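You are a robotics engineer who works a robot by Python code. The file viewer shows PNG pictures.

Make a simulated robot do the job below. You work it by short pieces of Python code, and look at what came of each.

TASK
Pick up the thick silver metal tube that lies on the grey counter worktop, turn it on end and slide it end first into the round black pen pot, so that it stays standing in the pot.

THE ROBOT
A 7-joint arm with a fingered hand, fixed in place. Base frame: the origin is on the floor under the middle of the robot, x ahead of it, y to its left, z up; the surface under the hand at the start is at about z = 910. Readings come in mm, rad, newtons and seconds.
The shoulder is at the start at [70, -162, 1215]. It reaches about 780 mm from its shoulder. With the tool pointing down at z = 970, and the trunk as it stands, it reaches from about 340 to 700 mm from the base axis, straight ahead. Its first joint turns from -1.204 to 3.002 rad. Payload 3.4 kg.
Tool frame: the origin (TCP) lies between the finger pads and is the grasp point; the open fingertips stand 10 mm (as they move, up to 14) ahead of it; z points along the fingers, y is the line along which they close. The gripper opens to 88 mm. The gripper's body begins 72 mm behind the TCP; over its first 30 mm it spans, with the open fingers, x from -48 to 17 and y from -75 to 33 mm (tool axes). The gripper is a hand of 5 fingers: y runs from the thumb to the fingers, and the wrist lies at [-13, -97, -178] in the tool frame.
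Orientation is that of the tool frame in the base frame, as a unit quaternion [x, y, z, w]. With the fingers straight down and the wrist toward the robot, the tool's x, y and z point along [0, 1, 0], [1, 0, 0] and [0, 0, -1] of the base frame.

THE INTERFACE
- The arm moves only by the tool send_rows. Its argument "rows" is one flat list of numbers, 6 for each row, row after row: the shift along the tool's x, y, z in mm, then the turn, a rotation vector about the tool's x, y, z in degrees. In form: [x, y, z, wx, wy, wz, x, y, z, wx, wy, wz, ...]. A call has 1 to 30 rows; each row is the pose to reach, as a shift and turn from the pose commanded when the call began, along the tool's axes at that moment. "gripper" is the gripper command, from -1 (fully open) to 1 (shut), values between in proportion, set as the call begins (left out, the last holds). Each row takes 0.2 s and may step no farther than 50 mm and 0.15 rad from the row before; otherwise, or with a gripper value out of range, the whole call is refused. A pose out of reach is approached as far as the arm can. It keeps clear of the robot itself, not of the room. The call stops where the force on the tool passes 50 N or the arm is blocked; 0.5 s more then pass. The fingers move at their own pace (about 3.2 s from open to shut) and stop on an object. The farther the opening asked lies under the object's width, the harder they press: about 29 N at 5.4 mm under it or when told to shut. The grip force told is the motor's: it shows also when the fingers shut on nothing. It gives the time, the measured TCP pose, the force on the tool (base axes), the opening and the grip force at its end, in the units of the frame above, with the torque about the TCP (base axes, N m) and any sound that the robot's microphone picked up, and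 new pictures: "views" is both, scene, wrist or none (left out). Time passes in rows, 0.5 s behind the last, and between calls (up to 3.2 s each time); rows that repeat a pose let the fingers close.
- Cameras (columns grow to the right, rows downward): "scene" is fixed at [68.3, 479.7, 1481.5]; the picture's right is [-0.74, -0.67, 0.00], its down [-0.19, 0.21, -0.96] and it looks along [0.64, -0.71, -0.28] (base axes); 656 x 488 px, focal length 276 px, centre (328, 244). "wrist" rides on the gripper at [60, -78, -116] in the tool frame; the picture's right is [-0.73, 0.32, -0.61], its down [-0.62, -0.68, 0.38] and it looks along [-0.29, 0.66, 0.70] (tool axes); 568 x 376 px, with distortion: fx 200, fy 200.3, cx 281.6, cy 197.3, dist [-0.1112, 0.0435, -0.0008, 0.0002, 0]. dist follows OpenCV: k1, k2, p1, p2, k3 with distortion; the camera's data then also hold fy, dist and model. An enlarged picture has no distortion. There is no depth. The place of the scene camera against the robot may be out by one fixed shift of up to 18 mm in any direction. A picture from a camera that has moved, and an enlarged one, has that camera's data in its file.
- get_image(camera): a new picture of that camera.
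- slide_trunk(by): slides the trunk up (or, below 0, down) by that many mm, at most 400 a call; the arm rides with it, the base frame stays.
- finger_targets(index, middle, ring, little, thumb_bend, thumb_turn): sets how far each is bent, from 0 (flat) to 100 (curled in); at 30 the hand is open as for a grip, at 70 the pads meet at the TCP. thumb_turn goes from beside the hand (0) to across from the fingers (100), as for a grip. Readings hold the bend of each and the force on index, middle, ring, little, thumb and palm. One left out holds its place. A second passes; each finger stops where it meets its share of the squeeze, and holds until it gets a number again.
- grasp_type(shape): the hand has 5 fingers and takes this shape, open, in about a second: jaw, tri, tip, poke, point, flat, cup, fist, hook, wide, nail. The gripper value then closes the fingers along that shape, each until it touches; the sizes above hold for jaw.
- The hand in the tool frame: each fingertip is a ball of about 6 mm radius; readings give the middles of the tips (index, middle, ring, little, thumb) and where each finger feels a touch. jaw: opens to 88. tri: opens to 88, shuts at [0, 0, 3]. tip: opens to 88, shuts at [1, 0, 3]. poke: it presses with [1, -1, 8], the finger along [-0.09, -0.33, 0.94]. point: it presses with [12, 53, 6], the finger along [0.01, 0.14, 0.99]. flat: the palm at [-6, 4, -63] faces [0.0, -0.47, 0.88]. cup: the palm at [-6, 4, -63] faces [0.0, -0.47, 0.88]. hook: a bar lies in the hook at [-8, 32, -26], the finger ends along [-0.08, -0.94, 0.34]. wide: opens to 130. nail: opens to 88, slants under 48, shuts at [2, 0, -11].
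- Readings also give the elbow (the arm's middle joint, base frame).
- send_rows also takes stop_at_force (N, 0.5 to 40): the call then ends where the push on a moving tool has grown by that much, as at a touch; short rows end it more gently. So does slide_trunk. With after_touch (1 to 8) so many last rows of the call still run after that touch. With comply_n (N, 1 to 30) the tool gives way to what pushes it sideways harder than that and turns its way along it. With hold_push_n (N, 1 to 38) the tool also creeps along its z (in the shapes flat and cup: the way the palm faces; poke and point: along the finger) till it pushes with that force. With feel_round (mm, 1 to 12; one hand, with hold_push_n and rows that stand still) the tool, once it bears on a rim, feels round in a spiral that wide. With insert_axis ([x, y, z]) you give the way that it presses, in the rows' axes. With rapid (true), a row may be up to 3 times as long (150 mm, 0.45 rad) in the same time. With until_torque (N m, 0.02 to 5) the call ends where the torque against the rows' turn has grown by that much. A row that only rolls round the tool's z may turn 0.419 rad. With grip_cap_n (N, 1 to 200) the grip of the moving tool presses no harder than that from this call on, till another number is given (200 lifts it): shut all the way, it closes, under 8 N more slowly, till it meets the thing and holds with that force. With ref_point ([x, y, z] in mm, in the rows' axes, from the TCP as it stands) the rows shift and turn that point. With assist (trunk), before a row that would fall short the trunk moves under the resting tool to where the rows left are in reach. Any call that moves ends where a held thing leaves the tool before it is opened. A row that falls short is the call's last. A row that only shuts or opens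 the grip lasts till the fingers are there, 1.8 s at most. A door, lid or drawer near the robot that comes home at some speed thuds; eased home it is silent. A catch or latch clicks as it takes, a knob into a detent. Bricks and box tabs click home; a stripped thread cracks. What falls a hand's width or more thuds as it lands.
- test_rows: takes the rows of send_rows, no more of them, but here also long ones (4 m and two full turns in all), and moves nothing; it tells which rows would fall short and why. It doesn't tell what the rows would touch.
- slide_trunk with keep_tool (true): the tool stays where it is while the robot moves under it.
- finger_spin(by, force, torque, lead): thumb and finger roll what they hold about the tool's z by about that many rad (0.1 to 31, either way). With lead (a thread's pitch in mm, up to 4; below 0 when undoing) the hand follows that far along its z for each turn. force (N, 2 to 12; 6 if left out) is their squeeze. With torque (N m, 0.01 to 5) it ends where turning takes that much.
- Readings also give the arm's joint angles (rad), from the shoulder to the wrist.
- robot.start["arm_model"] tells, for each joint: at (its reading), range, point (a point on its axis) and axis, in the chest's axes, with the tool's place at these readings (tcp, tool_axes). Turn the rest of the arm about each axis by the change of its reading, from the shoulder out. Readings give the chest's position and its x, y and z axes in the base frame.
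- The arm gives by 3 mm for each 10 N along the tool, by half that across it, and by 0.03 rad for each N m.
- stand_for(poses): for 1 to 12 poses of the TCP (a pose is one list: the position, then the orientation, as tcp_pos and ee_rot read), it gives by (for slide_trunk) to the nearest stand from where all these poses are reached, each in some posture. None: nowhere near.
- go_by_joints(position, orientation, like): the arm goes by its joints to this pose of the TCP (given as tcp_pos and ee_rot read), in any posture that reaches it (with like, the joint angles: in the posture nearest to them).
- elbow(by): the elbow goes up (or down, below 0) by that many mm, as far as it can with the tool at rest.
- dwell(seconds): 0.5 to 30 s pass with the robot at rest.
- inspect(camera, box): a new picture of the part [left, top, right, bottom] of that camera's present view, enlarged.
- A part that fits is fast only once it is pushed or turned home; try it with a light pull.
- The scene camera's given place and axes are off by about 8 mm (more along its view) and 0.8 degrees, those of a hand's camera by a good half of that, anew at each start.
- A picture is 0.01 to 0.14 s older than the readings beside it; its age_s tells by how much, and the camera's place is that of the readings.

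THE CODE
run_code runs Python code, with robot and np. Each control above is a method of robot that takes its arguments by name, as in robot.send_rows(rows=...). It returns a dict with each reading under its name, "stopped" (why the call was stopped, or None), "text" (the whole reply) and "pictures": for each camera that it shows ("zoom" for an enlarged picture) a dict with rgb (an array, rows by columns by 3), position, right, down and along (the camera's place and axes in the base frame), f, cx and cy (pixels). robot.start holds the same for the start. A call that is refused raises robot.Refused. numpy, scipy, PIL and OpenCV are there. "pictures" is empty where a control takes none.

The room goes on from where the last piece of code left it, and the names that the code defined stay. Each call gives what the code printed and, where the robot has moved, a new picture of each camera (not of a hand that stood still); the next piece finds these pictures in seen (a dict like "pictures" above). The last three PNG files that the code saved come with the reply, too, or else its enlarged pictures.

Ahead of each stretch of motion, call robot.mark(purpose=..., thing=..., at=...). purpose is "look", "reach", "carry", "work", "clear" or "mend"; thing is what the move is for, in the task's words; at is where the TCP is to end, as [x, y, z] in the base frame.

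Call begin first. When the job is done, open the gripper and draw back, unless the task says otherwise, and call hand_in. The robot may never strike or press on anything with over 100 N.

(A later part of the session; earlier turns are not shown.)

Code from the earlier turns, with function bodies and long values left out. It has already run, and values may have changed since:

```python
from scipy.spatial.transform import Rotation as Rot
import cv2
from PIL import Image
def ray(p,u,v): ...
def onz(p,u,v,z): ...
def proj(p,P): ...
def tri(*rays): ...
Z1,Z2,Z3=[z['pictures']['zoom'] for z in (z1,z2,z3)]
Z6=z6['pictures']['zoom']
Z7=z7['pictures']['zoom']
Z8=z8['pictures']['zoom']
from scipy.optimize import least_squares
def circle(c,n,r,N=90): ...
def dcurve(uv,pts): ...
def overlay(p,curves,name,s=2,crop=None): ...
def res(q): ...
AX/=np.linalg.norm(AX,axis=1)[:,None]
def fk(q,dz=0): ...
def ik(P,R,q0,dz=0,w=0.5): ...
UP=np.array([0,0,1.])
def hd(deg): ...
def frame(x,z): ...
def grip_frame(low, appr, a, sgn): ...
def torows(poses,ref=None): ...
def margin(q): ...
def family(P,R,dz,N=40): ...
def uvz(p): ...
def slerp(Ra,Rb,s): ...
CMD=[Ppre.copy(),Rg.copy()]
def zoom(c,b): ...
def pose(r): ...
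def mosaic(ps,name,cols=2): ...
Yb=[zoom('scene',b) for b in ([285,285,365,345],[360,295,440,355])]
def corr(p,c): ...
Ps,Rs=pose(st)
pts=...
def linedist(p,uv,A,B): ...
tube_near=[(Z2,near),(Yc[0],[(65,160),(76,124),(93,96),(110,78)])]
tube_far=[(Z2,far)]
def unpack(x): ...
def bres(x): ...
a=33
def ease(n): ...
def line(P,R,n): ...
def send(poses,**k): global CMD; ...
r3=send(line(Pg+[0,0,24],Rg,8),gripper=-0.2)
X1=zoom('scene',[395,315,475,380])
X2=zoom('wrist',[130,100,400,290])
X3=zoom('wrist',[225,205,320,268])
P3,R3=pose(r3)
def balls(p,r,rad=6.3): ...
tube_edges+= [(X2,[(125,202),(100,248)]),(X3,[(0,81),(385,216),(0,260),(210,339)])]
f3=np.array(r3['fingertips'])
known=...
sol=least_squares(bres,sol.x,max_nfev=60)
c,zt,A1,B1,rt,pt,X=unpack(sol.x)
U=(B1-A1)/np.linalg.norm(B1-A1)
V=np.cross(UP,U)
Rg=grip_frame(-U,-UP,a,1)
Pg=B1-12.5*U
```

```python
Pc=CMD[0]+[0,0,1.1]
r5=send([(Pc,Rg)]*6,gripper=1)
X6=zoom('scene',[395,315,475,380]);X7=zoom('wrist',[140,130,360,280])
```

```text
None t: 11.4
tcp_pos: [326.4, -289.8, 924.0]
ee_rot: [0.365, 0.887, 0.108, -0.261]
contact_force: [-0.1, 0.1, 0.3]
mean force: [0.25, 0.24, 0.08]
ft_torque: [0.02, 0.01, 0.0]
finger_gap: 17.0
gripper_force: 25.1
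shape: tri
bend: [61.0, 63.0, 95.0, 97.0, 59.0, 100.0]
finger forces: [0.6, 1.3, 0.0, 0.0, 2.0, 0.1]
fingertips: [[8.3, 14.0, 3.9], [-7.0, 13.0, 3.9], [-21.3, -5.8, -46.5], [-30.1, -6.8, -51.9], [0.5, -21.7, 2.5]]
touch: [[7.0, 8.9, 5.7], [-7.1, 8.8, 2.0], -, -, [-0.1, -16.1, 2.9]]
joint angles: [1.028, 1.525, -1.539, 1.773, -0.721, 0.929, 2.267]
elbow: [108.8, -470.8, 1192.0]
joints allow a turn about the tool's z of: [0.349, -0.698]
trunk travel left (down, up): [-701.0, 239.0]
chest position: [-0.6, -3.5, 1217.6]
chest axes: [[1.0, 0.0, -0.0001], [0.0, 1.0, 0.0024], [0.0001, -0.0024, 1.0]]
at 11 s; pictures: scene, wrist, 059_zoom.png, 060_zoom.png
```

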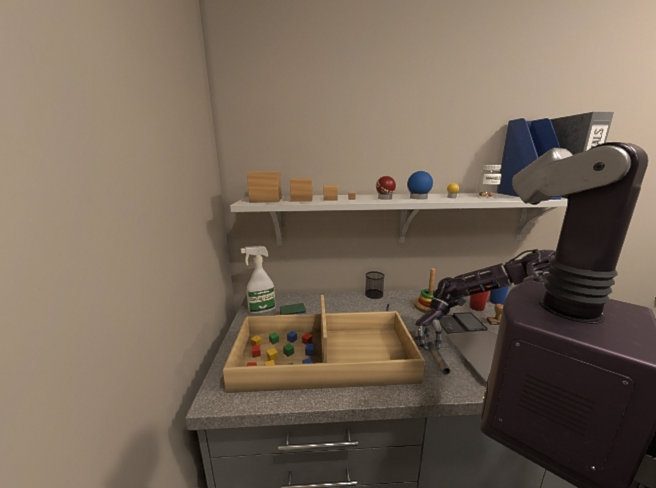

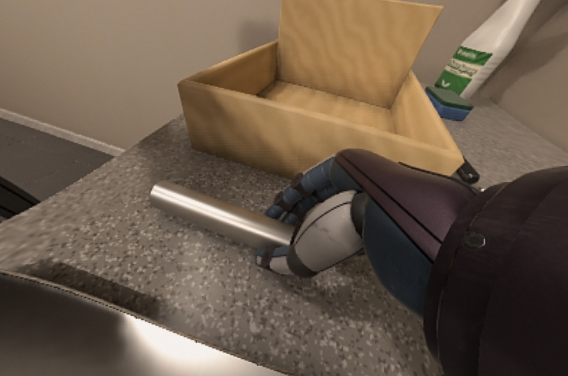

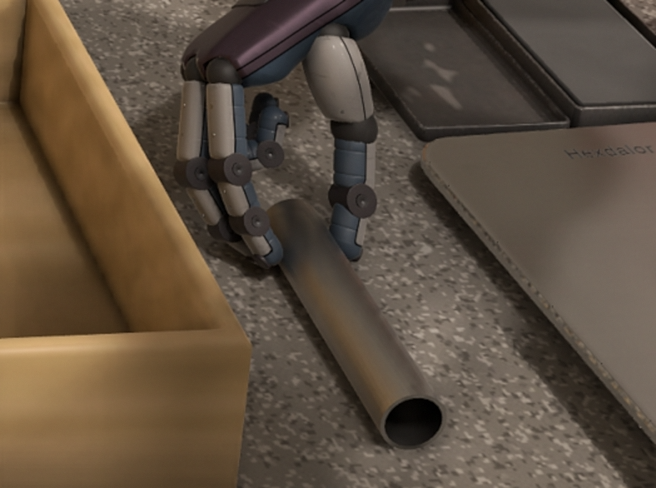

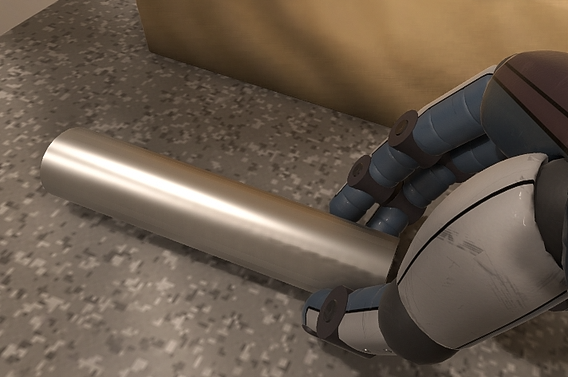

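```python
g=robot.get_image(camera='wrist');print(g['text'],list(g.keys()))
if 'finger forces' not in g:
    g=robot.dwell(seconds=0.5);print(g['text'])
X6=zoom('scene',[395,315,475,380]);X7=zoom('wrist',[140,130,360,280])
```

```text
taken ['stopped', 'text', 'taken', 'pictures']
t: 11.9
tcp_pos: [325.1, -290.7, 925.5]
ee_rot: [0.365, 0.887, 0.109, -0.261]
contact_force: [-0.3, 0.1, 2.8]
mean force: [0.08, 0.51, 0.93]
ft_torque: [0.03, 0.02, 0.03]
finger_gap: 13.4
gripper_force: 28.7
shape: tri
bend: [64.0, 64.0, 98.0, 99.0, 60.0, 100.0]
finger forces: [15.9, 13.9, 0.0, 0.0, 28.3, 0.0]
fingertips: [[7.6, 11.7, 3.8], [-9.6, 12.6, 2.9], [-20.7, -7.0, -49.5], [-30.4, -6.8, -55.1], [-2.6, -17.8, 2.2]]
touch: [[5.9, 10.6, 4.7], [-10.6, 9.8, 2.8], -, -, [-2.1, -13.4, 3.3]]
joint angles: [1.028, 1.525, -1.539, 1.775, -0.719, 0.93, 2.267]
elbow: [108.8, -470.8, 1192.0]
trunk travel left (down, up): [-701.0, 239.0]
chest position: [-1.1, -3.1, 1217.6]
chest axes: [[1.0, 0.0, 0.0004], [0.0, 1.0, 0.002], [-0.0004, -0.002, 1.0]]
at 12 s; pictures: scene, wrist, 064_zoom.png, 065_zoom.png
```

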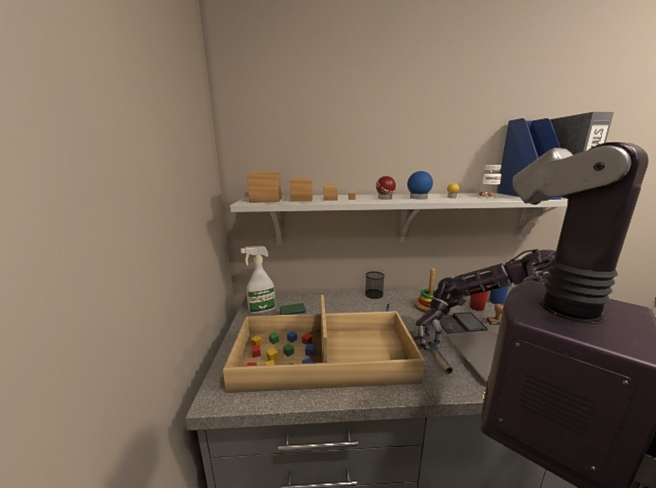

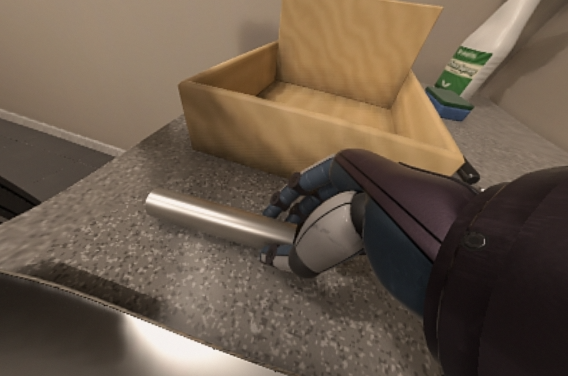

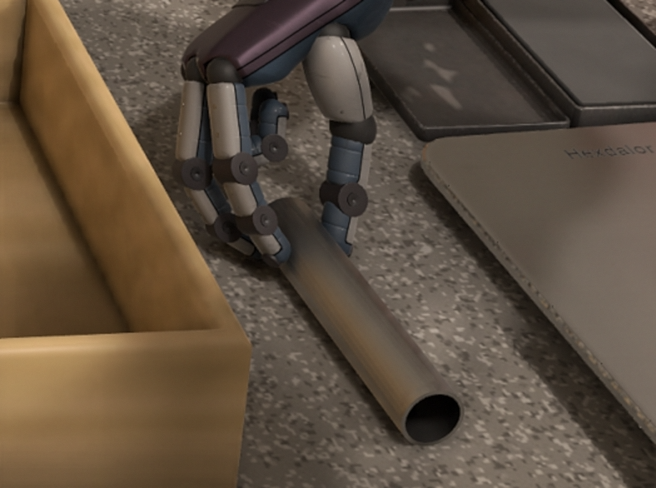

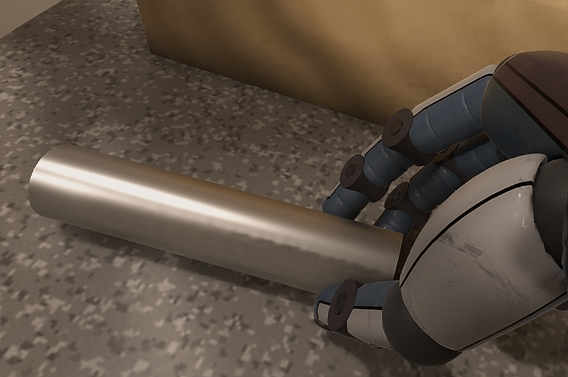

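```python
robot.mark(purpose='carry',thing='thick silver metal tube',at=[float(pt[0]),float(pt[1]),1017.0])
r6=send(line(CMD[0]+[0,0,45],Rg,5))
X8=zoom('scene',[395,300,485,375]);X9=zoom('wrist',[140,130,360,280])
```

```text
None t: 13.4
tcp_pos: [326.7, -290.5, 969.3]
ee_rot: [0.366, 0.887, 0.108, -0.26]
contact_force: [0.1, -0.6, -0.1]
ft_torque: [-0.04, -0.03, -0.02]
finger_gap: 11.7
gripper_force: 28.7
shape: tri
bend: [65.0, 63.0, 100.0, 100.0, 60.0, 100.0]
finger forces: [14.3, 15.8, 0.0, 0.1, 29.0, 0.0]
fingertips: [[8.5, 11.3, 3.0], [-4.6, 14.2, 2.8], [-20.4, -3.7, -54.9], [-30.8, -4.0, -59.6], [-7.5, -15.8, 1.4]]
touch: [[6.8, 8.2, 3.9], [-5.1, 11.6, 1.7], -, -, [-5.9, -13.3, 1.8]]
joint angles: [1.086, 1.585, -1.461, 1.843, -0.754, 1.012, 2.391]
elbow: [92.5, -471.3, 1207.3]
joints allow a turn about the tool's z of: [0.349, -0.524]
trunk travel left (down, up): [-701.0, 239.0]
chest position: [-0.6, -3.6, 1217.6]
chest axes: [[1.0, 0.0, -0.0001], [0.0, 1.0, 0.0025], [0.0001, -0.0025, 1.0]]
at 13 s; pictures: scene, wrist, 068_zoom.png, 069_zoom.png
```

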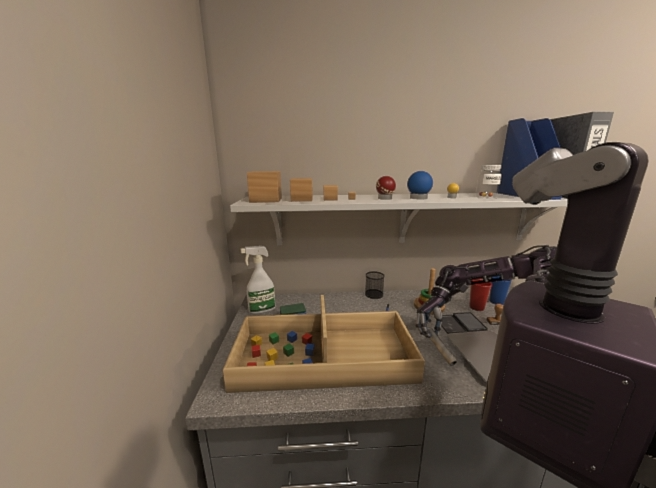

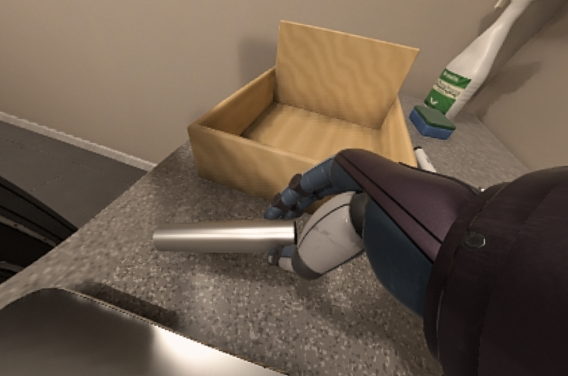

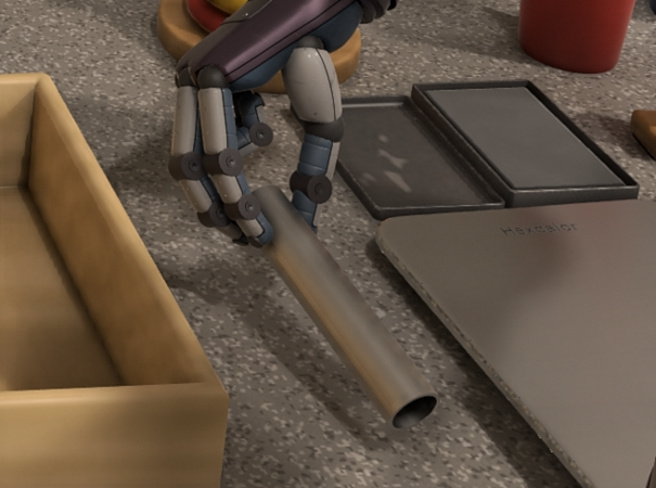

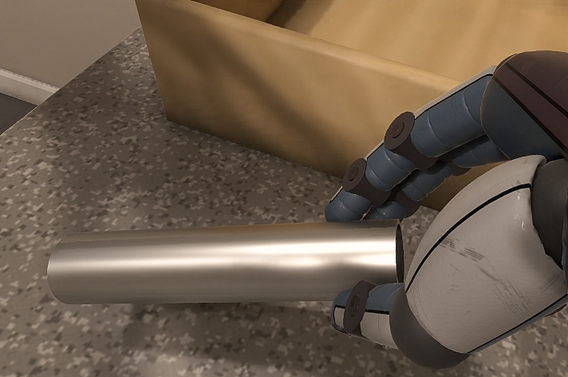

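```python
X10=zoom('scene',[395,300,485,375]);X11=zoom('wrist',[140,130,360,280])
Lt=np.linalg.norm(B1-A1)
def fit_tube(edges,nears,fars,A0,B0):
    def un(x):
        d=x[3:]/np.linalg.norm(x[3:]);return x[:3]+Lt*d,x[:3]
    def f(x):
        A,B=un(x);r=[[np.linalg.norm(x[3:])-1]]
        for p,l in edges:
            pc=corr(p,c);r.append([(linedist(pc,uv,A,B)-rt)/.6 for uv in l])
        for L,C in ((nears,A),(fars,B)):
            for p,l in L: r.append(dcurve(proj(corr(p,c),circle(C,B-A,rt)),l)/2)
        return np.concatenate(r)
    s=least_squares(f,np.r_[B0,(A0-B0)/np.linalg.norm(A0-B0)]);return *un(s.x),s.cost
A0=tri(ray(corr(X8,c),414,412),ray(corr(X9,c),63,271))[0];B0=tri(ray(corr(X8,c),270,199),ray(corr(X9,c),400,257))[0]
At,Bt,cost=fit_tube([(X9,[(70,236),(200,229),(320,223),(70,304),(200,303),(325,300)])],[(X8,[(393,420),(435,402),(410,402),(420,421),(402,428),(426,396)]),(X9,[(48,270)])],[(X8,[(268,186)]),(X9,[(395,250),(403,250)])],A0,B0)
P6,R6=pose(r6);d=(At-Bt)/Lt
print(A0,B0,At,Bt,cost,'dir',d,'tool dir',R6.T@d,'top in tool',R6.T@(Bt-P6))
for t in np.array(r6['fingertips'])[[0,1,4]]:
    w=P6+R6@t-Bt;s=w@d;print(s,R6.T@(w-s*d),np.linalg.norm(w-s*d))
```

```text
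[ 240.463 -242.149  938.82 ] [ 334.576 -299.43   974.908] [ 242.451 -242.742  937.56 ] [ 338.088 -297.903  971.127] 5.15704495455297 dir [-0.829  0.478 -0.291] tool dir [ 0.621 -0.246  0.744] top in tool [-10.201   2.789  -8.717]
18.236771252347552 [ 7.375 13.002 -1.853] 15.062222406716964
9.23814105882354 [-0.136 13.686  4.643] 14.45263352806517
13.78232896063551 [ -5.858 -15.195  -0.139] 16.285958494948392
at 13 s; pictures: 071_zoom.png, 072_zoom.png
```

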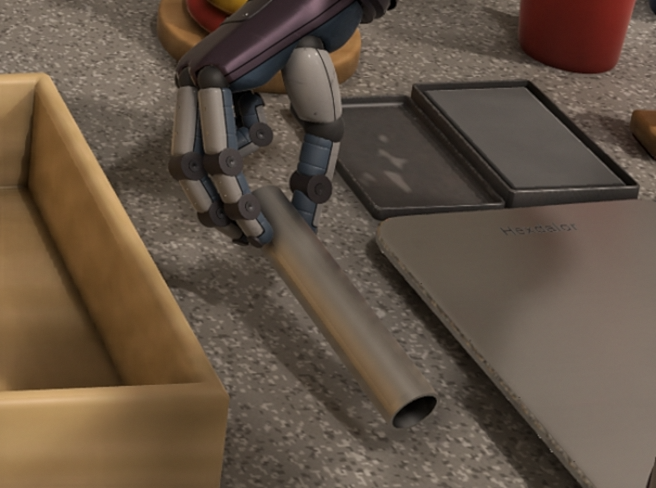

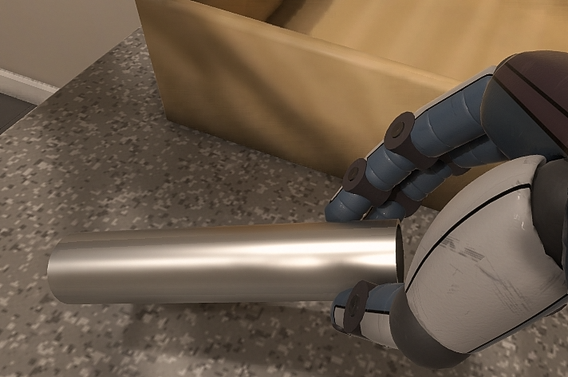

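```python
dT=R6.T@d;topT=R6.T@(Bt-P6)
def align(a,b):
    v=np.cross(a,b);s=np.linalg.norm(v);return Rot.from_rotvec(v/s*np.arctan2(s,a@b)).as_matrix()
Rv=align(Rg@dT,-UP)@Rg
def bez(pts,s):
    pts=[np.array(p,float) for p in pts]
    while len(pts)>1: pts=[a+(b-a)*s for a,b in zip(pts[:-1],pts[1:])]
    return pts[0]
def carry(yaw,n=20):
    Rp=Rot.from_euler('z',yaw,degrees=True).as_matrix()@Rv
    Pover=np.array([pt[0],pt[1],pt[2]+22+Lt])-Rp@topT
    P=CMD[0];cp=[P,P+[0,0,170],P+130*U+[0,0,190],Pover+[0,0,25]-40*U,Pover]
    return [(bez(cp,s),slerp(Rg,Rp,np.sin(min(1,s/.85)*np.pi/2))) for s in np.arange(1,n+1)/n],Rp,Pover
for yaw in (-30,-15,0):
    path,Rp,Pover=carry(yaw)
    print(yaw,robot.test_rows(rows=torows(path+[(Pover-[0,0,115],Rp)]))['text'].split('\n')[0]);q=np.array(r6['joint angles'])
    for i,(P,R) in enumerate(path+[(Pover-[0,0,60],Rp),(Pover-[0,0,115],Rp)]):
        q,e=ik(P,R,q)
        if i%2: print('  ',q.round(2),round(e,1),'tcp',uvz(P),'low',uvz(P+R@(topT+Lt*dT)),'wr',uvz(fk(q)[2][5]),'cam',uvz(P+R@[60,-78,-116]))
print('bracket',uvz(tri(ray(corr(Z7,c),498,305),(np.array([0,0,1200.])+860*U,V))[0]))
```

```text
-30 would fall short: row 21 (row 21: joint 1, 7 at its end (1 is at the shoulder); short by 16.0 mm and 0.0 rad; another posture of the arm reaches the last pose; with assist the robot looks for a place from which the rows are in reach)
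   [ 1.17  1.74 -1.31  2.06 -0.96  0.96  2.64] 0.0 tcp [ 444.   24. 1030.] low [359.   6. 977.] wr [ 507.  -80. 1192.] cam [ 420.  -53. 1158.]
   [ 1.22  1.8  -1.17  2.17 -1.17  0.95  2.84] 0.0 tcp [ 466.   26. 1074.] low [ 394.   14. 1003.] wr [ 481.  -81. 1246.] cam [ 407.  -48. 1193.]
   [ 1.25  1.78 -1.07  2.2  -1.39  0.96  2.98] 0.0 tcp [ 500.   32. 1106.] low [ 444.   25. 1021.] wr [ 471.  -75. 1276.] cam [ 412.  -37. 1209.]
   [ 0.31  2.11 -0.44  2.16 -1.37  0.43  3.  ] 0.0 tcp [ 544.   41. 1127.] low [ 504.   37. 1033.] wr [ 476.  -62. 1288.] cam [ 433.  -21. 1211.]
   [-0.08  2.49 -0.45  2.08 -1.2  -0.09  2.98] 0.0 tcp [ 595.   54. 1140.] low [ 570.   52. 1041.] wr [ 496.  -44. 1288.] cam [ 469.   -1. 1205.]
   [-0.28  2.57 -0.41  1.93 -0.96 -0.25  2.8 ] 0.0 tcp [ 649.   70. 1146.] low [ 637.   68. 1045.] wr [ 529.  -24. 1281.] cam [ 514.   20. 1195.]
   [-0.45  2.56 -0.34  1.73 -0.89 -0.28  2.76] 0.0 tcp [ 703.   87. 1148.] low [ 700.   85. 1046.] wr [ 569.   -3. 1271.] cam [ 563.   41. 1184.]
   [-0.61  2.5  -0.2   1.49 -0.95 -0.2   2.79] 0.0 tcp [ 753.  103. 1145.] low [ 754.  102. 1043.] wr [ 612.   15. 1262.] cam [ 610.   60. 1175.]
   [-0.79  2.33  0.16  1.23 -1.08  0.03  2.71] 0.0 tcp [ 793.  115. 1139.] low [ 795.  114. 1037.] wr [ 652.   28. 1255.] cam [ 650.   72. 1168.]
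   [-1.    2.24  0.51  1.04 -1.04  0.17  2.47] 0.0 tcp [ 818.  120. 1130.] low [ 820.  119. 1028.] wr [ 677.   33. 1246.] cam [ 676.   78. 1160.]
   [-1.15  2.47  0.    1.08 -1.07 -0.31  2.97] 11.0 tcp [ 818.  120. 1015.] low [820. 119. 913.] wr [ 668.   32. 1137.] cam [ 676.   78. 1045.]
-15 every row is in reach
   [ 1.17  1.73 -1.32  2.04 -0.92  0.97  2.56] 0.0 tcp [ 444.   24. 1030.] low [359.   3. 977.] wr [ 512.  -81. 1190.] cam [ 424.  -58. 1156.]
   [ 1.24  1.79 -1.2   2.12 -1.07  0.95  2.66] 0.0 tcp [ 466.   26. 1074.] low [ 395.   11. 1003.] wr [ 492.  -86. 1241.] cam [ 414.  -58. 1190.]
   [ 1.27  1.79 -1.11  2.13 -1.22  0.93  2.71] 0.0 tcp [ 500.   32. 1106.] low [ 445.   21. 1021.] wr [ 487.  -85. 1271.] cam [ 422.  -53. 1206.]
   [ 1.29  1.74 -1.07  2.08 -1.38  0.89  2.72] 0.0 tcp [ 544.   41. 1127.] low [ 505.   33. 1033.] wr [ 496.  -79. 1284.] cam [ 446.  -43. 1209.]
   [ 1.29  1.66 -1.06  1.98 -1.53  0.84  2.69] 0.0 tcp [ 595.   54. 1140.] low [ 571.   49. 1041.] wr [ 520.  -67. 1285.] cam [ 483.  -29. 1203.]
   [ 1.29  1.55 -1.06  1.82 -1.64  0.78  2.62] 0.0 tcp [ 649.   69. 1146.] low [ 638.   67. 1045.] wr [ 554.  -52. 1279.] cam [ 529.  -11. 1194.]
   [ 1.3   1.42 -1.06  1.61 -1.68  0.74  2.49] 0.0 tcp [ 703.   86. 1148.] low [ 700.   85. 1046.] wr [ 596.  -35. 1270.] cam [ 579.    7. 1184.]
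   [ 1.32  1.27 -1.05  1.36 -1.64  0.72  2.3 ] 0.0 tcp [ 753.  102. 1145.] low [ 754.  102. 1043.] wr [ 639.  -18. 1262.] cam [ 626.   24. 1175.]
   [ 1.35  1.12 -1.03  1.07 -1.55  0.75  2.08] 0.0 tcp [ 793.  115. 1139.] low [ 795.  114. 1037.] wr [ 679.   -6. 1255.] cam [ 666.   36. 1168.]
   [ 1.38  1.   -0.99  0.83 -1.49  0.77  1.88] 0.0 tcp [ 818.  120. 1130.] low [ 820.  119. 1028.] wr [ 704.   -1. 1246.] cam [ 691.   41. 1160.]
   [ 1.1   0.95 -0.89  0.76 -1.32  0.59  1.64] 0.0 tcp [ 818.  120. 1015.] low [820. 119. 913.] wr [ 704.   -1. 1131.] cam [ 691.   41. 1045.]
0 would fall short: row 20, 21 (row 20: the arm is stretched; short by 5.0 mm and 0.0 rad; no clear posture reaches the last pose from here; it does with the tool turned by [-0.401, -0.087, -0.314] rad about the base axes; with assist the robot looks for a place from which the rows are in reach)
   [ 1.18  1.72 -1.33  2.01 -0.87  0.99  2.48] 0.0 tcp [ 444.   24. 1030.] low [360.   1. 977.] wr [ 517.  -82. 1186.] cam [ 428.  -62. 1154.]
   [ 1.25  1.78 -1.23  2.07 -0.96  0.98  2.5 ] 0.0 tcp [ 466.   26. 1074.] low [ 396.    7. 1003.] wr [ 504.  -89. 1237.] cam [ 423.  -66. 1187.]
   [ 1.3   1.78 -1.16  2.05 -1.05  0.96  2.46] 0.0 tcp [ 500.   32. 1106.] low [ 446.   16. 1021.] wr [ 505.  -92. 1266.] cam [ 436.  -67. 1202.]
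   [ 1.32  1.73 -1.13  1.98 -1.13  0.91  2.38] 0.0 tcp [ 544.   41. 1127.] low [ 506.   30. 1033.] wr [ 520.  -91. 1280.] cam [ 464.  -62. 1206.]
   [ 1.33  1.65 -1.12  1.85 -1.19  0.86  2.25] 0.0 tcp [ 595.   54. 1140.] low [ 572.   47. 1041.] wr [ 548.  -84. 1282.] cam [ 504.  -52. 1201.]
   [ 1.34  1.54 -1.12  1.67 -1.21  0.82  2.1 ] 0.0 tcp [ 649.   69. 1146.] low [ 638.   65. 1045.] wr [ 586.  -73. 1277.] cam [ 552.  -38. 1193.]
   [ 1.34  1.39 -1.1   1.43 -1.19  0.81  1.92] 0.0 tcp [ 703.   86. 1148.] low [ 701.   85. 1046.] wr [ 630.  -59. 1269.] cam [ 602.  -22. 1184.]
   [ 1.37  1.22 -1.08  1.12 -1.16  0.87  1.72] 0.0 tcp [ 753.  102. 1145.] low [ 754.  102. 1043.] wr [ 674.  -44. 1262.] cam [ 651.   -7. 1175.]
   [ 1.44  1.03 -1.05  0.73 -1.14  0.97  1.5 ] 0.0 tcp [ 793.  114. 1139.] low [ 795.  114. 1037.] wr [ 714.  -32. 1255.] cam [ 690.    6. 1168.]
   [ 1.58  0.79 -1.02  0.2  -1.13  1.1   1.2 ] 3.6 tcp [ 818.  119. 1130.] low [ 820.  119. 1028.] wr [ 734.  -27. 1245.] cam [ 716.   11. 1160.]
   [ 1.31  0.78 -0.95  0.2  -0.95  0.97  0.99] 7.7 tcp [ 818.  119. 1015.] low [820. 119. 913.] wr [ 729.  -26. 1131.] cam [ 716.   11. 1045.]
bracket [ 852.    1. 1172.]
at 13 s; pictures: scene, wrist
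```

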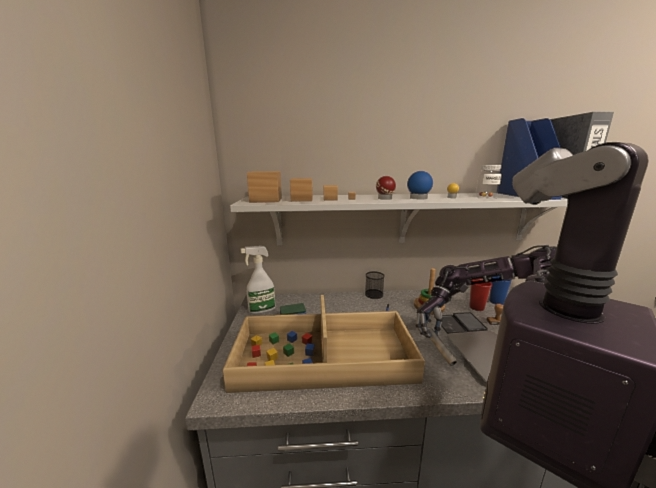

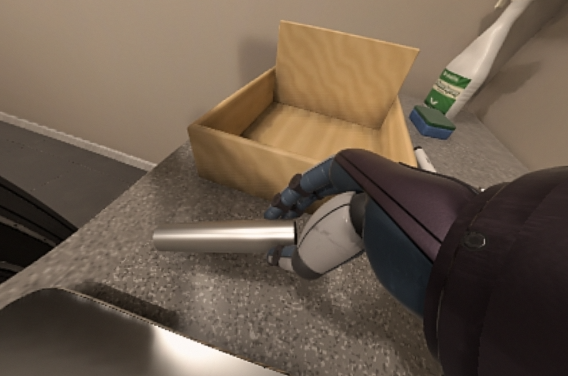

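```python
K=[zoom('scene',b) for b in ([370,190,450,250],[490,190,570,250],[225,190,305,250],[415,250,515,325])]
mosaic(K,'a.png')
Image.fromarray(cv2.resize(Z6['rgb'][0:200,340:540].astype(np.uint8),None,fx=5,fy=5,interpolation=cv2.INTER_CUBIC)).save('b.png')
```

```text
a.png 656 488
at 13 s; pictures: a.png, b.png
```

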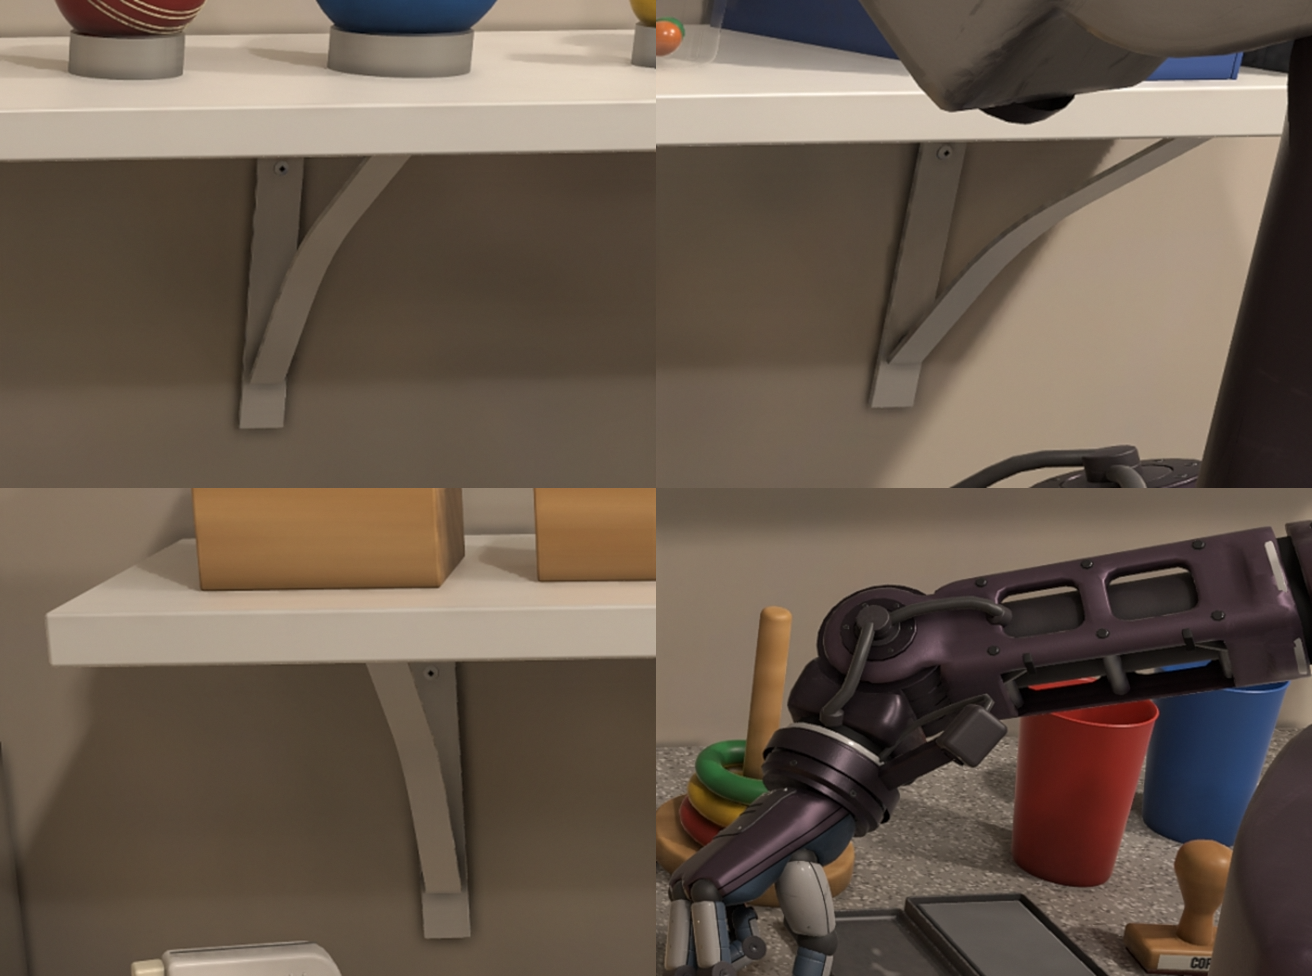

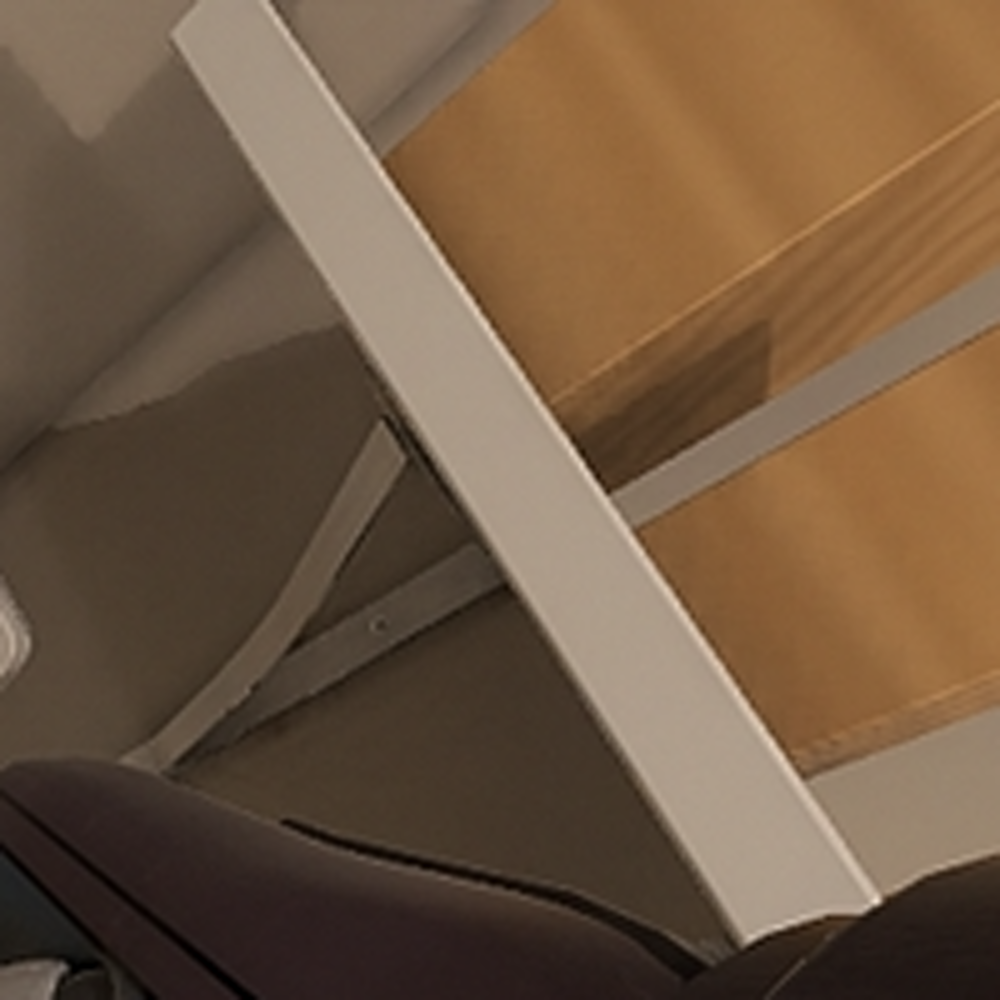

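```python
def onplane(p,uv,n,d0):
    o,d=ray(corr(p,c),*uv);return o+d*(d0-o@n)/(d@n)
w1=onz(corr(Z3,c),0,260,zt);w2=onz(corr(Z3,c),650,241,zt);w3=onz(corr(Yb[0],c),0,70,zt);w4=onz(corr(Z1,c),460,133,zt)
print([uvz(w) for w in (w3,w1,w2,w4)])
Vw=(w3-w4)/np.linalg.norm(w3-w4);Uw=np.cross(Vw,UP);wall=w1@Uw;print(Uw,wall)
BR=[]
for p,off,base,prof in ((K[0],(0,0),(262,428),[(268,382),(290,320),(315,258),(345,212),(390,156)]),(K[1],(656,0),(893,407),[(908,362),(962,300),(1018,245),(1062,210),(1130,174),(1198,138)])):
    b=onplane(p,np.subtract(base,off),Uw,wall-3);pr=[onplane(p,np.subtract(uv,off),Vw,b@Vw) for uv in prof];BR.append(pr)
    print(uvz(b),[uvz(x) for x in pr])
sh=tri(ray(corr(K[2],c),51,665-488),ray(corr(Z6,c),340+172/5-.4,38/5-.4));print(uvz(sh[0]),sh[1])
print('shelf lower front edge',uvz(onplane(K[0],(330,156),Uw,sh[0]@Uw)))
Wp=P6+R6@[-13,-97,-178];pc=corr(K[3],c);print(proj(pc,Wp)+[656,488],'mm/px',(Wp-pc['position'])@pc['along']/pc['f'])
Wp=Ps+Rs@[-13,-97,-178];pc=corr(Z8,c);print(proj(pc,Wp),'mm/px',(Wp-pc['position'])@pc['along']/pc['f'])
overlay(pc,[circle(Wp+k*AX[5],AX[5],30) for k in (-35,35)]+[circle(Wp,Wp-pc['position'],48)],'a.png')
print('peg top',uvz(onplane(Z1,(338,65),Uw,onz(corr(Z1,c),326,195,zt+8)@Uw)))
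```

```text
[array([860., 520., 910.]), array([859., 270., 910.]), array([ 857., -102.,  910.]), array([ 857., -332.,  910.])]
[ 0.706 -0.708  0.   ] 857.8796834862377
[ 855.   -1. 1140.] [array([ 851.,   -1., 1167.]), array([ 823.,   -1., 1207.]), array([ 793.,   -1., 1246.]), array([ 757.,   -1., 1277.]), array([ 706.,   -1., 1312.])]
[ 853. -530. 1140.] [array([ 849., -530., 1167.]), array([ 820., -530., 1208.]), array([ 792., -530., 1244.]), array([ 769., -530., 1266.]), array([ 734., -530., 1290.]), array([ 702., -530., 1313.])]
[ 619.  649. 1327.] [2.4, 2.4]
shelf lower front edge [ 617.   59. 1328.]
[895.517 662.014] mm/px 0.5123841768480863
[371.128 106.738] mm/px 0.4954452727288874
peg top [ 694.  -77. 1080.]
at 13 s; pictures: a.png
```

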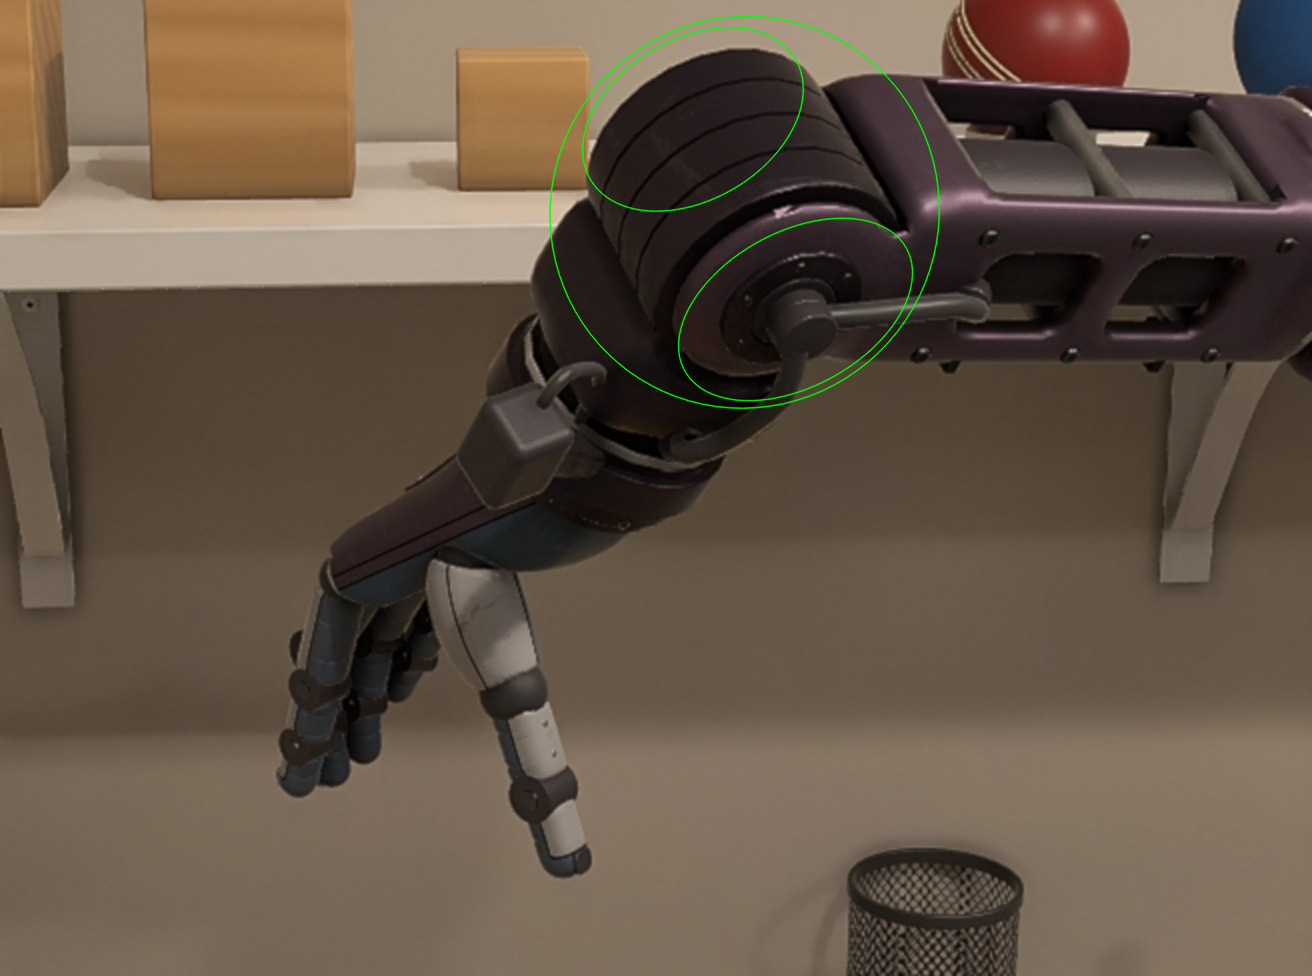

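```python
WT=np.array([-13,-97,-178.]);CT=np.array([60,-78,-116.])
def segd(p,a,b):
    t=np.clip((p-a)@(b-a)/((b-a)@(b-a)),0,1);return np.linalg.norm(a+t*(b-a)-p)
brace=BR[0]+[BR[0][-1]-25*U+[0,0,14]]
PEG=694*U-77*V+1080*UP
def clear(w,e):
    out=[]
    S=[w+(e-w)*s for s in np.linspace(0,1,12)]
    out.append(min(segd(p,a+k*V,b+k*V) for p in S for a,b in zip(brace[:-1],brace[1:]) for k in (-11,0,11))-48)
    out.append(min(np.hypot(max(0,617-p@U),max(0,1327-p[2])) for p in S)-48)
    out.append(min(segd(p,PEG,PEG-150*UP) for p in S)-58)
    return np.round(out)
def lean(Rp,deg):
    w=Rp@WT;w[2]=0;w/=np.linalg.norm(w);return Rot.from_rotvec(np.cross(UP,w)*np.radians(deg)).as_matrix()@Rp
def at_low(L,R): return (np.array(L)-R@(topT+Lt*dT),R)
def show(path,q,step=2):
    for i,(P,R) in enumerate(path):
        q,e=ik(P,R,np.array(q));el=fk(q)[2][3]
        if i%step==step-1: print(i+1,q.round(2),round(e,1),'tcp',uvz(P),'low',uvz(P+R@(topT+Lt*dT)),'tilt',round(np.degrees(np.arccos(min(1,-(R@dT)[2])))),'wr',uvz(P+R@WT),'clr',clear(P+R@WT,el))
def carry(yaw,n=20):
    Rp=Rot.from_euler('z',yaw,degrees=True).as_matrix()@Rv;Ro=lean(Rp,9)
    Pover,_=at_low([pt[0],pt[1],pt[2]+22],Ro)
    P=CMD[0];cp=[P,P+[0,0,130],P+120*U+[0,0,150],Pover+[0,0,15]-60*U,Pover]
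    path=[(bez(cp,s),slerp(Rg,Ro,np.sin(min(1,s/.95)*np.pi/2))) for s in np.arange(1,n+1)/n]
    down=[at_low([pt[0],pt[1],pt[2]+22-115*s],lean(Rp,9*max(0,1-s/.8))) for s in (.25,.5,.75,1)]
    return path,down,Rp
for yaw in (-15,-20):
    path,down,Rp=carry(yaw)
    print(yaw,robot.test_rows(rows=torows(path+down))['text'].split('\n')[0]);show(path+down,r6['joint angles'])
```

```text
-15 every row is in reach
2 [ 1.15  1.73 -1.36  2.03 -0.89  0.92  2.5 ] 0.0 tcp [ 444.   24. 1016.] low [358.   5. 964.] tilt 60 wr [ 513.  -84. 1173.] clr [191. 138. 146.]
4 [ 1.2   1.81 -1.28  2.13 -1.03  0.84  2.58] 0.0 tcp [ 464.   26. 1051.] low [391.  13. 981.] tilt 47 wr [ 492.  -92. 1214.] clr [186. 120. 185.]
6 [ 1.22  1.84 -1.21  2.16 -1.18  0.77  2.63] 0.0 tcp [ 495.   31. 1078.] low [438.  24. 993.] tilt 35 wr [ 484.  -94. 1238.] clr [183. 112. 205.]
8 [ 1.23  1.81 -1.18  2.13 -1.34  0.68  2.66] 0.0 tcp [ 535.   39. 1098.] low [ 495.   37. 1004.] tilt 24 wr [ 490.  -91. 1247.] clr [173. 102. 206.]
10 [ 1.23  1.75 -1.17  2.05 -1.51  0.61  2.68] 0.0 tcp [ 582.   50. 1112.] low [ 558.   53. 1013.] tilt 15 wr [ 509.  -82. 1247.] clr [154.  86. 192.]
12 [ 1.23  1.65 -1.16  1.92 -1.64  0.53  2.66] 0.0 tcp [ 633.   64. 1122.] low [ 624.   70. 1021.] tilt 8 wr [ 538.  -70. 1242.] clr [128.  68. 167.]
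14 [ 1.24  1.54 -1.16  1.75 -1.68  0.48  2.57] 0.0 tcp [ 685.   79. 1129.] low [ 686.   87. 1027.] tilt 5 wr [ 575.  -55. 1235.] clr [ 99.  53. 139.]
16 [ 1.25  1.41 -1.15  1.53 -1.62  0.44  2.39] 0.0 tcp [ 734.   93. 1132.] low [ 743.  103. 1031.] tilt 7 wr [ 614.  -40. 1228.] clr [ 75.  51. 114.]
18 [ 1.25  1.27 -1.1   1.3  -1.47  0.45  2.12] 0.0 tcp [ 776.  104. 1132.] low [ 789.  115. 1032.] tilt 9 wr [ 652.  -29. 1222.] clr [59. 57. 98.]
20 [ 1.25  1.16 -1.03  1.07 -1.33  0.52  1.87] 0.0 tcp [ 807.  108. 1128.] low [ 820.  119. 1028.] tilt 9 wr [ 682.  -25. 1218.] clr [44. 61. 86.]
22 [ 1.21  1.06 -1.04  0.92 -1.3   0.55  1.78] 0.0 tcp [ 814.  116. 1072.] low [820. 119. 970.] tilt 3 wr [ 696.  -11. 1179.] clr [ 67. 100.  56.]
24 [ 1.14  0.96 -1.    0.76 -1.23  0.56  1.63] 0.0 tcp [ 818.  120. 1015.] low [820. 119. 913.] tilt 0 wr [ 704.   -1. 1131.] clr [ 93. 141.  27.]
-20 every row is in reach
2 [ 1.15  1.73 -1.36  2.04 -0.91  0.92  2.53] 0.0 tcp [ 444.   24. 1016.] low [358.   5. 964.] tilt 60 wr [ 511.  -84. 1175.] clr [191. 138. 148.]
4 [ 1.19  1.81 -1.27  2.15 -1.07  0.84  2.64] 0.0 tcp [ 464.   26. 1051.] low [391.  14. 981.] tilt 47 wr [ 488.  -90. 1216.] clr [188. 122. 189.]
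6 [ 1.21  1.84 -1.2   2.18 -1.25  0.76  2.72] 0.0 tcp [ 495.   31. 1078.] low [438.  25. 993.] tilt 35 wr [ 479.  -91. 1240.] clr [186. 116. 210.]
8 [ 1.22  1.81 -1.16  2.16 -1.46  0.69  2.8 ] 0.0 tcp [ 535.   39. 1098.] low [ 495.   38. 1004.] tilt 24 wr [ 483.  -86. 1249.] clr [177. 107. 213.]
10 [ 1.22  1.75 -1.15  2.09 -1.67  0.63  2.86] 0.0 tcp [ 582.   50. 1112.] low [ 559.   54. 1013.] tilt 15 wr [ 500.  -75. 1249.] clr [159.  93. 199.]
12 [ 1.22  1.65 -1.15  1.97 -1.84  0.57  2.89] 0.0 tcp [ 633.   64. 1122.] low [ 624.   71. 1021.] tilt 8 wr [ 528.  -61. 1243.] clr [133.  74. 175.]
14 [ 1.23  1.53 -1.15  1.8  -1.94  0.52  2.85] 0.0 tcp [ 685.   80. 1129.] low [ 687.   88. 1027.] tilt 5 wr [ 564.  -44. 1235.] clr [104.  58. 147.]
16 [ 1.24  1.4  -1.14  1.59 -1.93  0.47  2.72] 0.0 tcp [ 733.   94. 1132.] low [ 743.  103. 1031.] tilt 7 wr [ 603.  -29. 1228.] clr [ 79.  52. 123.]
18 [ 1.27  1.28 -1.14  1.37 -1.79  0.43  2.49] 0.0 tcp [ 775.  105. 1132.] low [ 789.  115. 1032.] tilt 9 wr [ 640.  -17. 1222.] clr [ 63.  57. 105.]
20 [ 1.28  1.18 -1.1   1.15 -1.6   0.45  2.2 ] 0.0 tcp [ 806.  109. 1128.] low [ 820.  119. 1028.] tilt 9 wr [ 670.  -12. 1218.] clr [50. 61. 92.]
22 [ 1.23  1.09 -1.11  1.01 -1.52  0.47  2.08] 0.0 tcp [ 814.  116. 1072.] low [820. 119. 970.] tilt 3 wr [ 685.    1. 1179.] clr [ 74. 100.  63.]
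24 [ 1.15  0.99 -1.07  0.86 -1.42  0.46  1.91] 0.0 tcp [ 818.  120. 1015.] low [820. 119. 913.] tilt 0 wr [ 694.    9. 1131.] clr [101. 141.  36.]
at 13 s; pictures: scene, wrist
```

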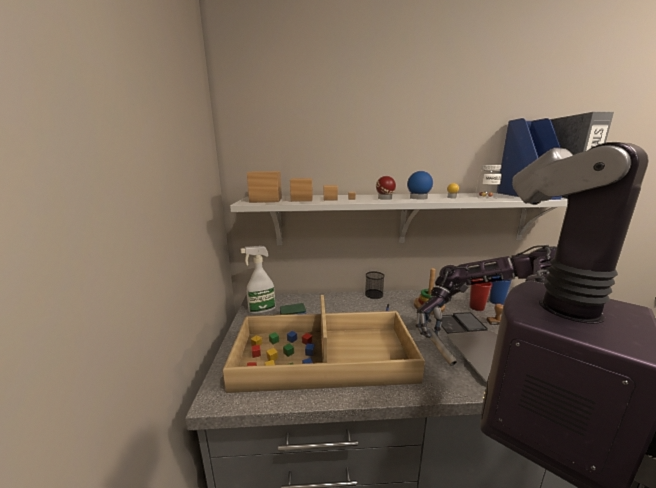

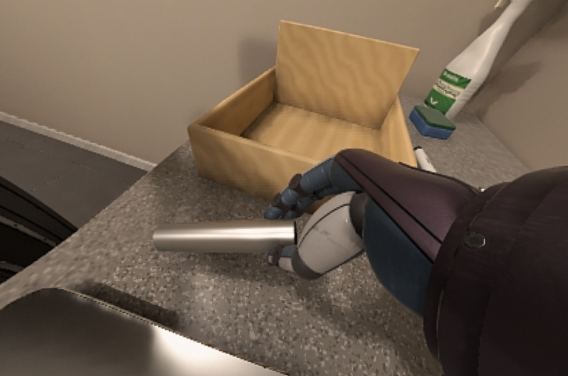

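```python
path,down,Rp=carry(-18,n=40)
idx=[1,3,5,7,9,11,13,15,17,19,21,23,24]
robot.mark(purpose='carry',thing='thick silver metal tube',at=[float(x) for x in down[-1][0]])
r7=send([path[i-1] for i in idx])
T1=zoom('scene',[345,215,475,325]);T2=zoom('wrist',[140,130,360,280])
```

```text
stopped in row 13: the held thing left the tool; the commanded pose is now the measured one t: 16.4
tcp_pos: [495.3, -400.8, 1121.7]
ee_rot: [0.452, 0.837, 0.011, 0.31]
contact_force: [-0.2, 0.1, 0.4]
ft_torque: [0.0, 0.0, 0.01]
finger_gap: 0.6
gripper_force: 0.0
shape: tri
bend: [71.0, 71.0, 99.0, 100.0, 70.0, 100.0]
finger forces: [0.0, 0.0, 0.0, 0.0, 0.0, 0.0]
fingertips: [[6.5, 4.2, 3.1], [-7.2, 3.0, 1.9], [-21.0, -5.8, -51.8], [-30.1, -6.6, -56.1], [1.2, -0.5, -0.2]]
joint angles: [1.15, 1.649, -1.082, 1.957, -1.772, 0.555, 2.815]
elbow: [76.8, -472.6, 1229.8]
joints allow a turn about the tool's z of: [0.0, -1.047]
trunk travel left (down, up): [-703.0, 237.0]
chest position: [-0.6, -3.7, 1217.6]
chest axes: [[1.0, 0.0, -0.0001], [0.0, 1.0, 0.0025], [0.0001, -0.0025, 1.0]]
heard: thud
stopped in row 13: the held thing left the tool; the commanded pose is now the measured one
at 17 s; pictures: scene, wrist, 085_zoom.png, 086_zoom.png
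```

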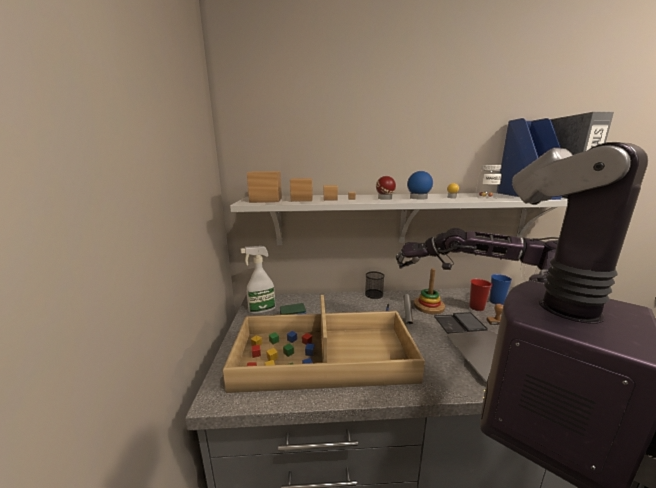

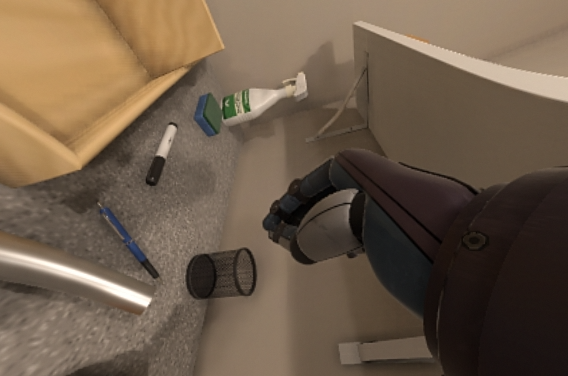

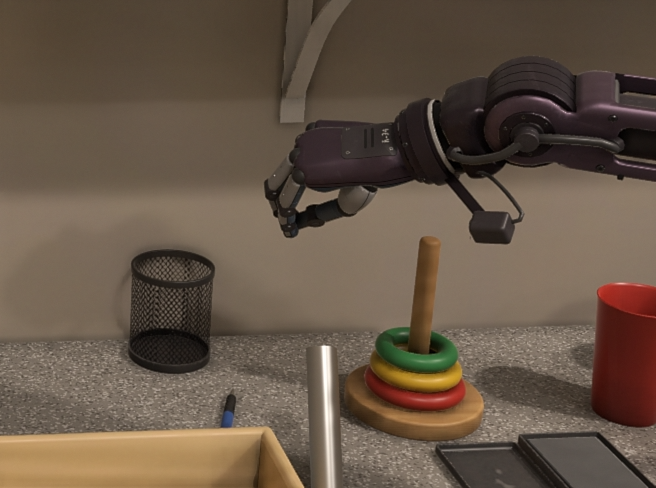

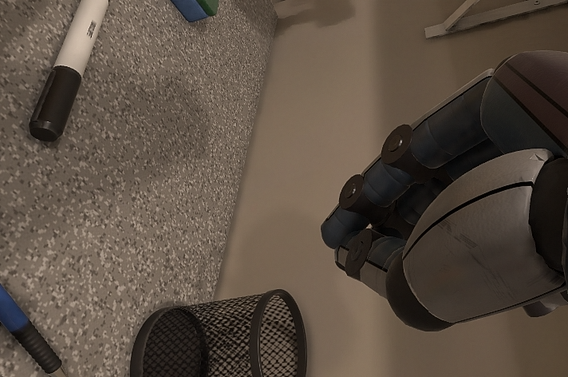

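```python
g=robot.get_image(camera='scene');S2=g['pictures']['scene']
W2=robot.get_image(camera='wrist')['pictures']['wrist']
T3=zoom('scene',[365,275,445,335]);T4=zoom('wrist',[0,170,290,370]);T5=zoom('scene',[340,250,520,390])
```

```text
at 17 s; pictures: 090_zoom.png, 091_zoom.png, 092_zoom.png
```

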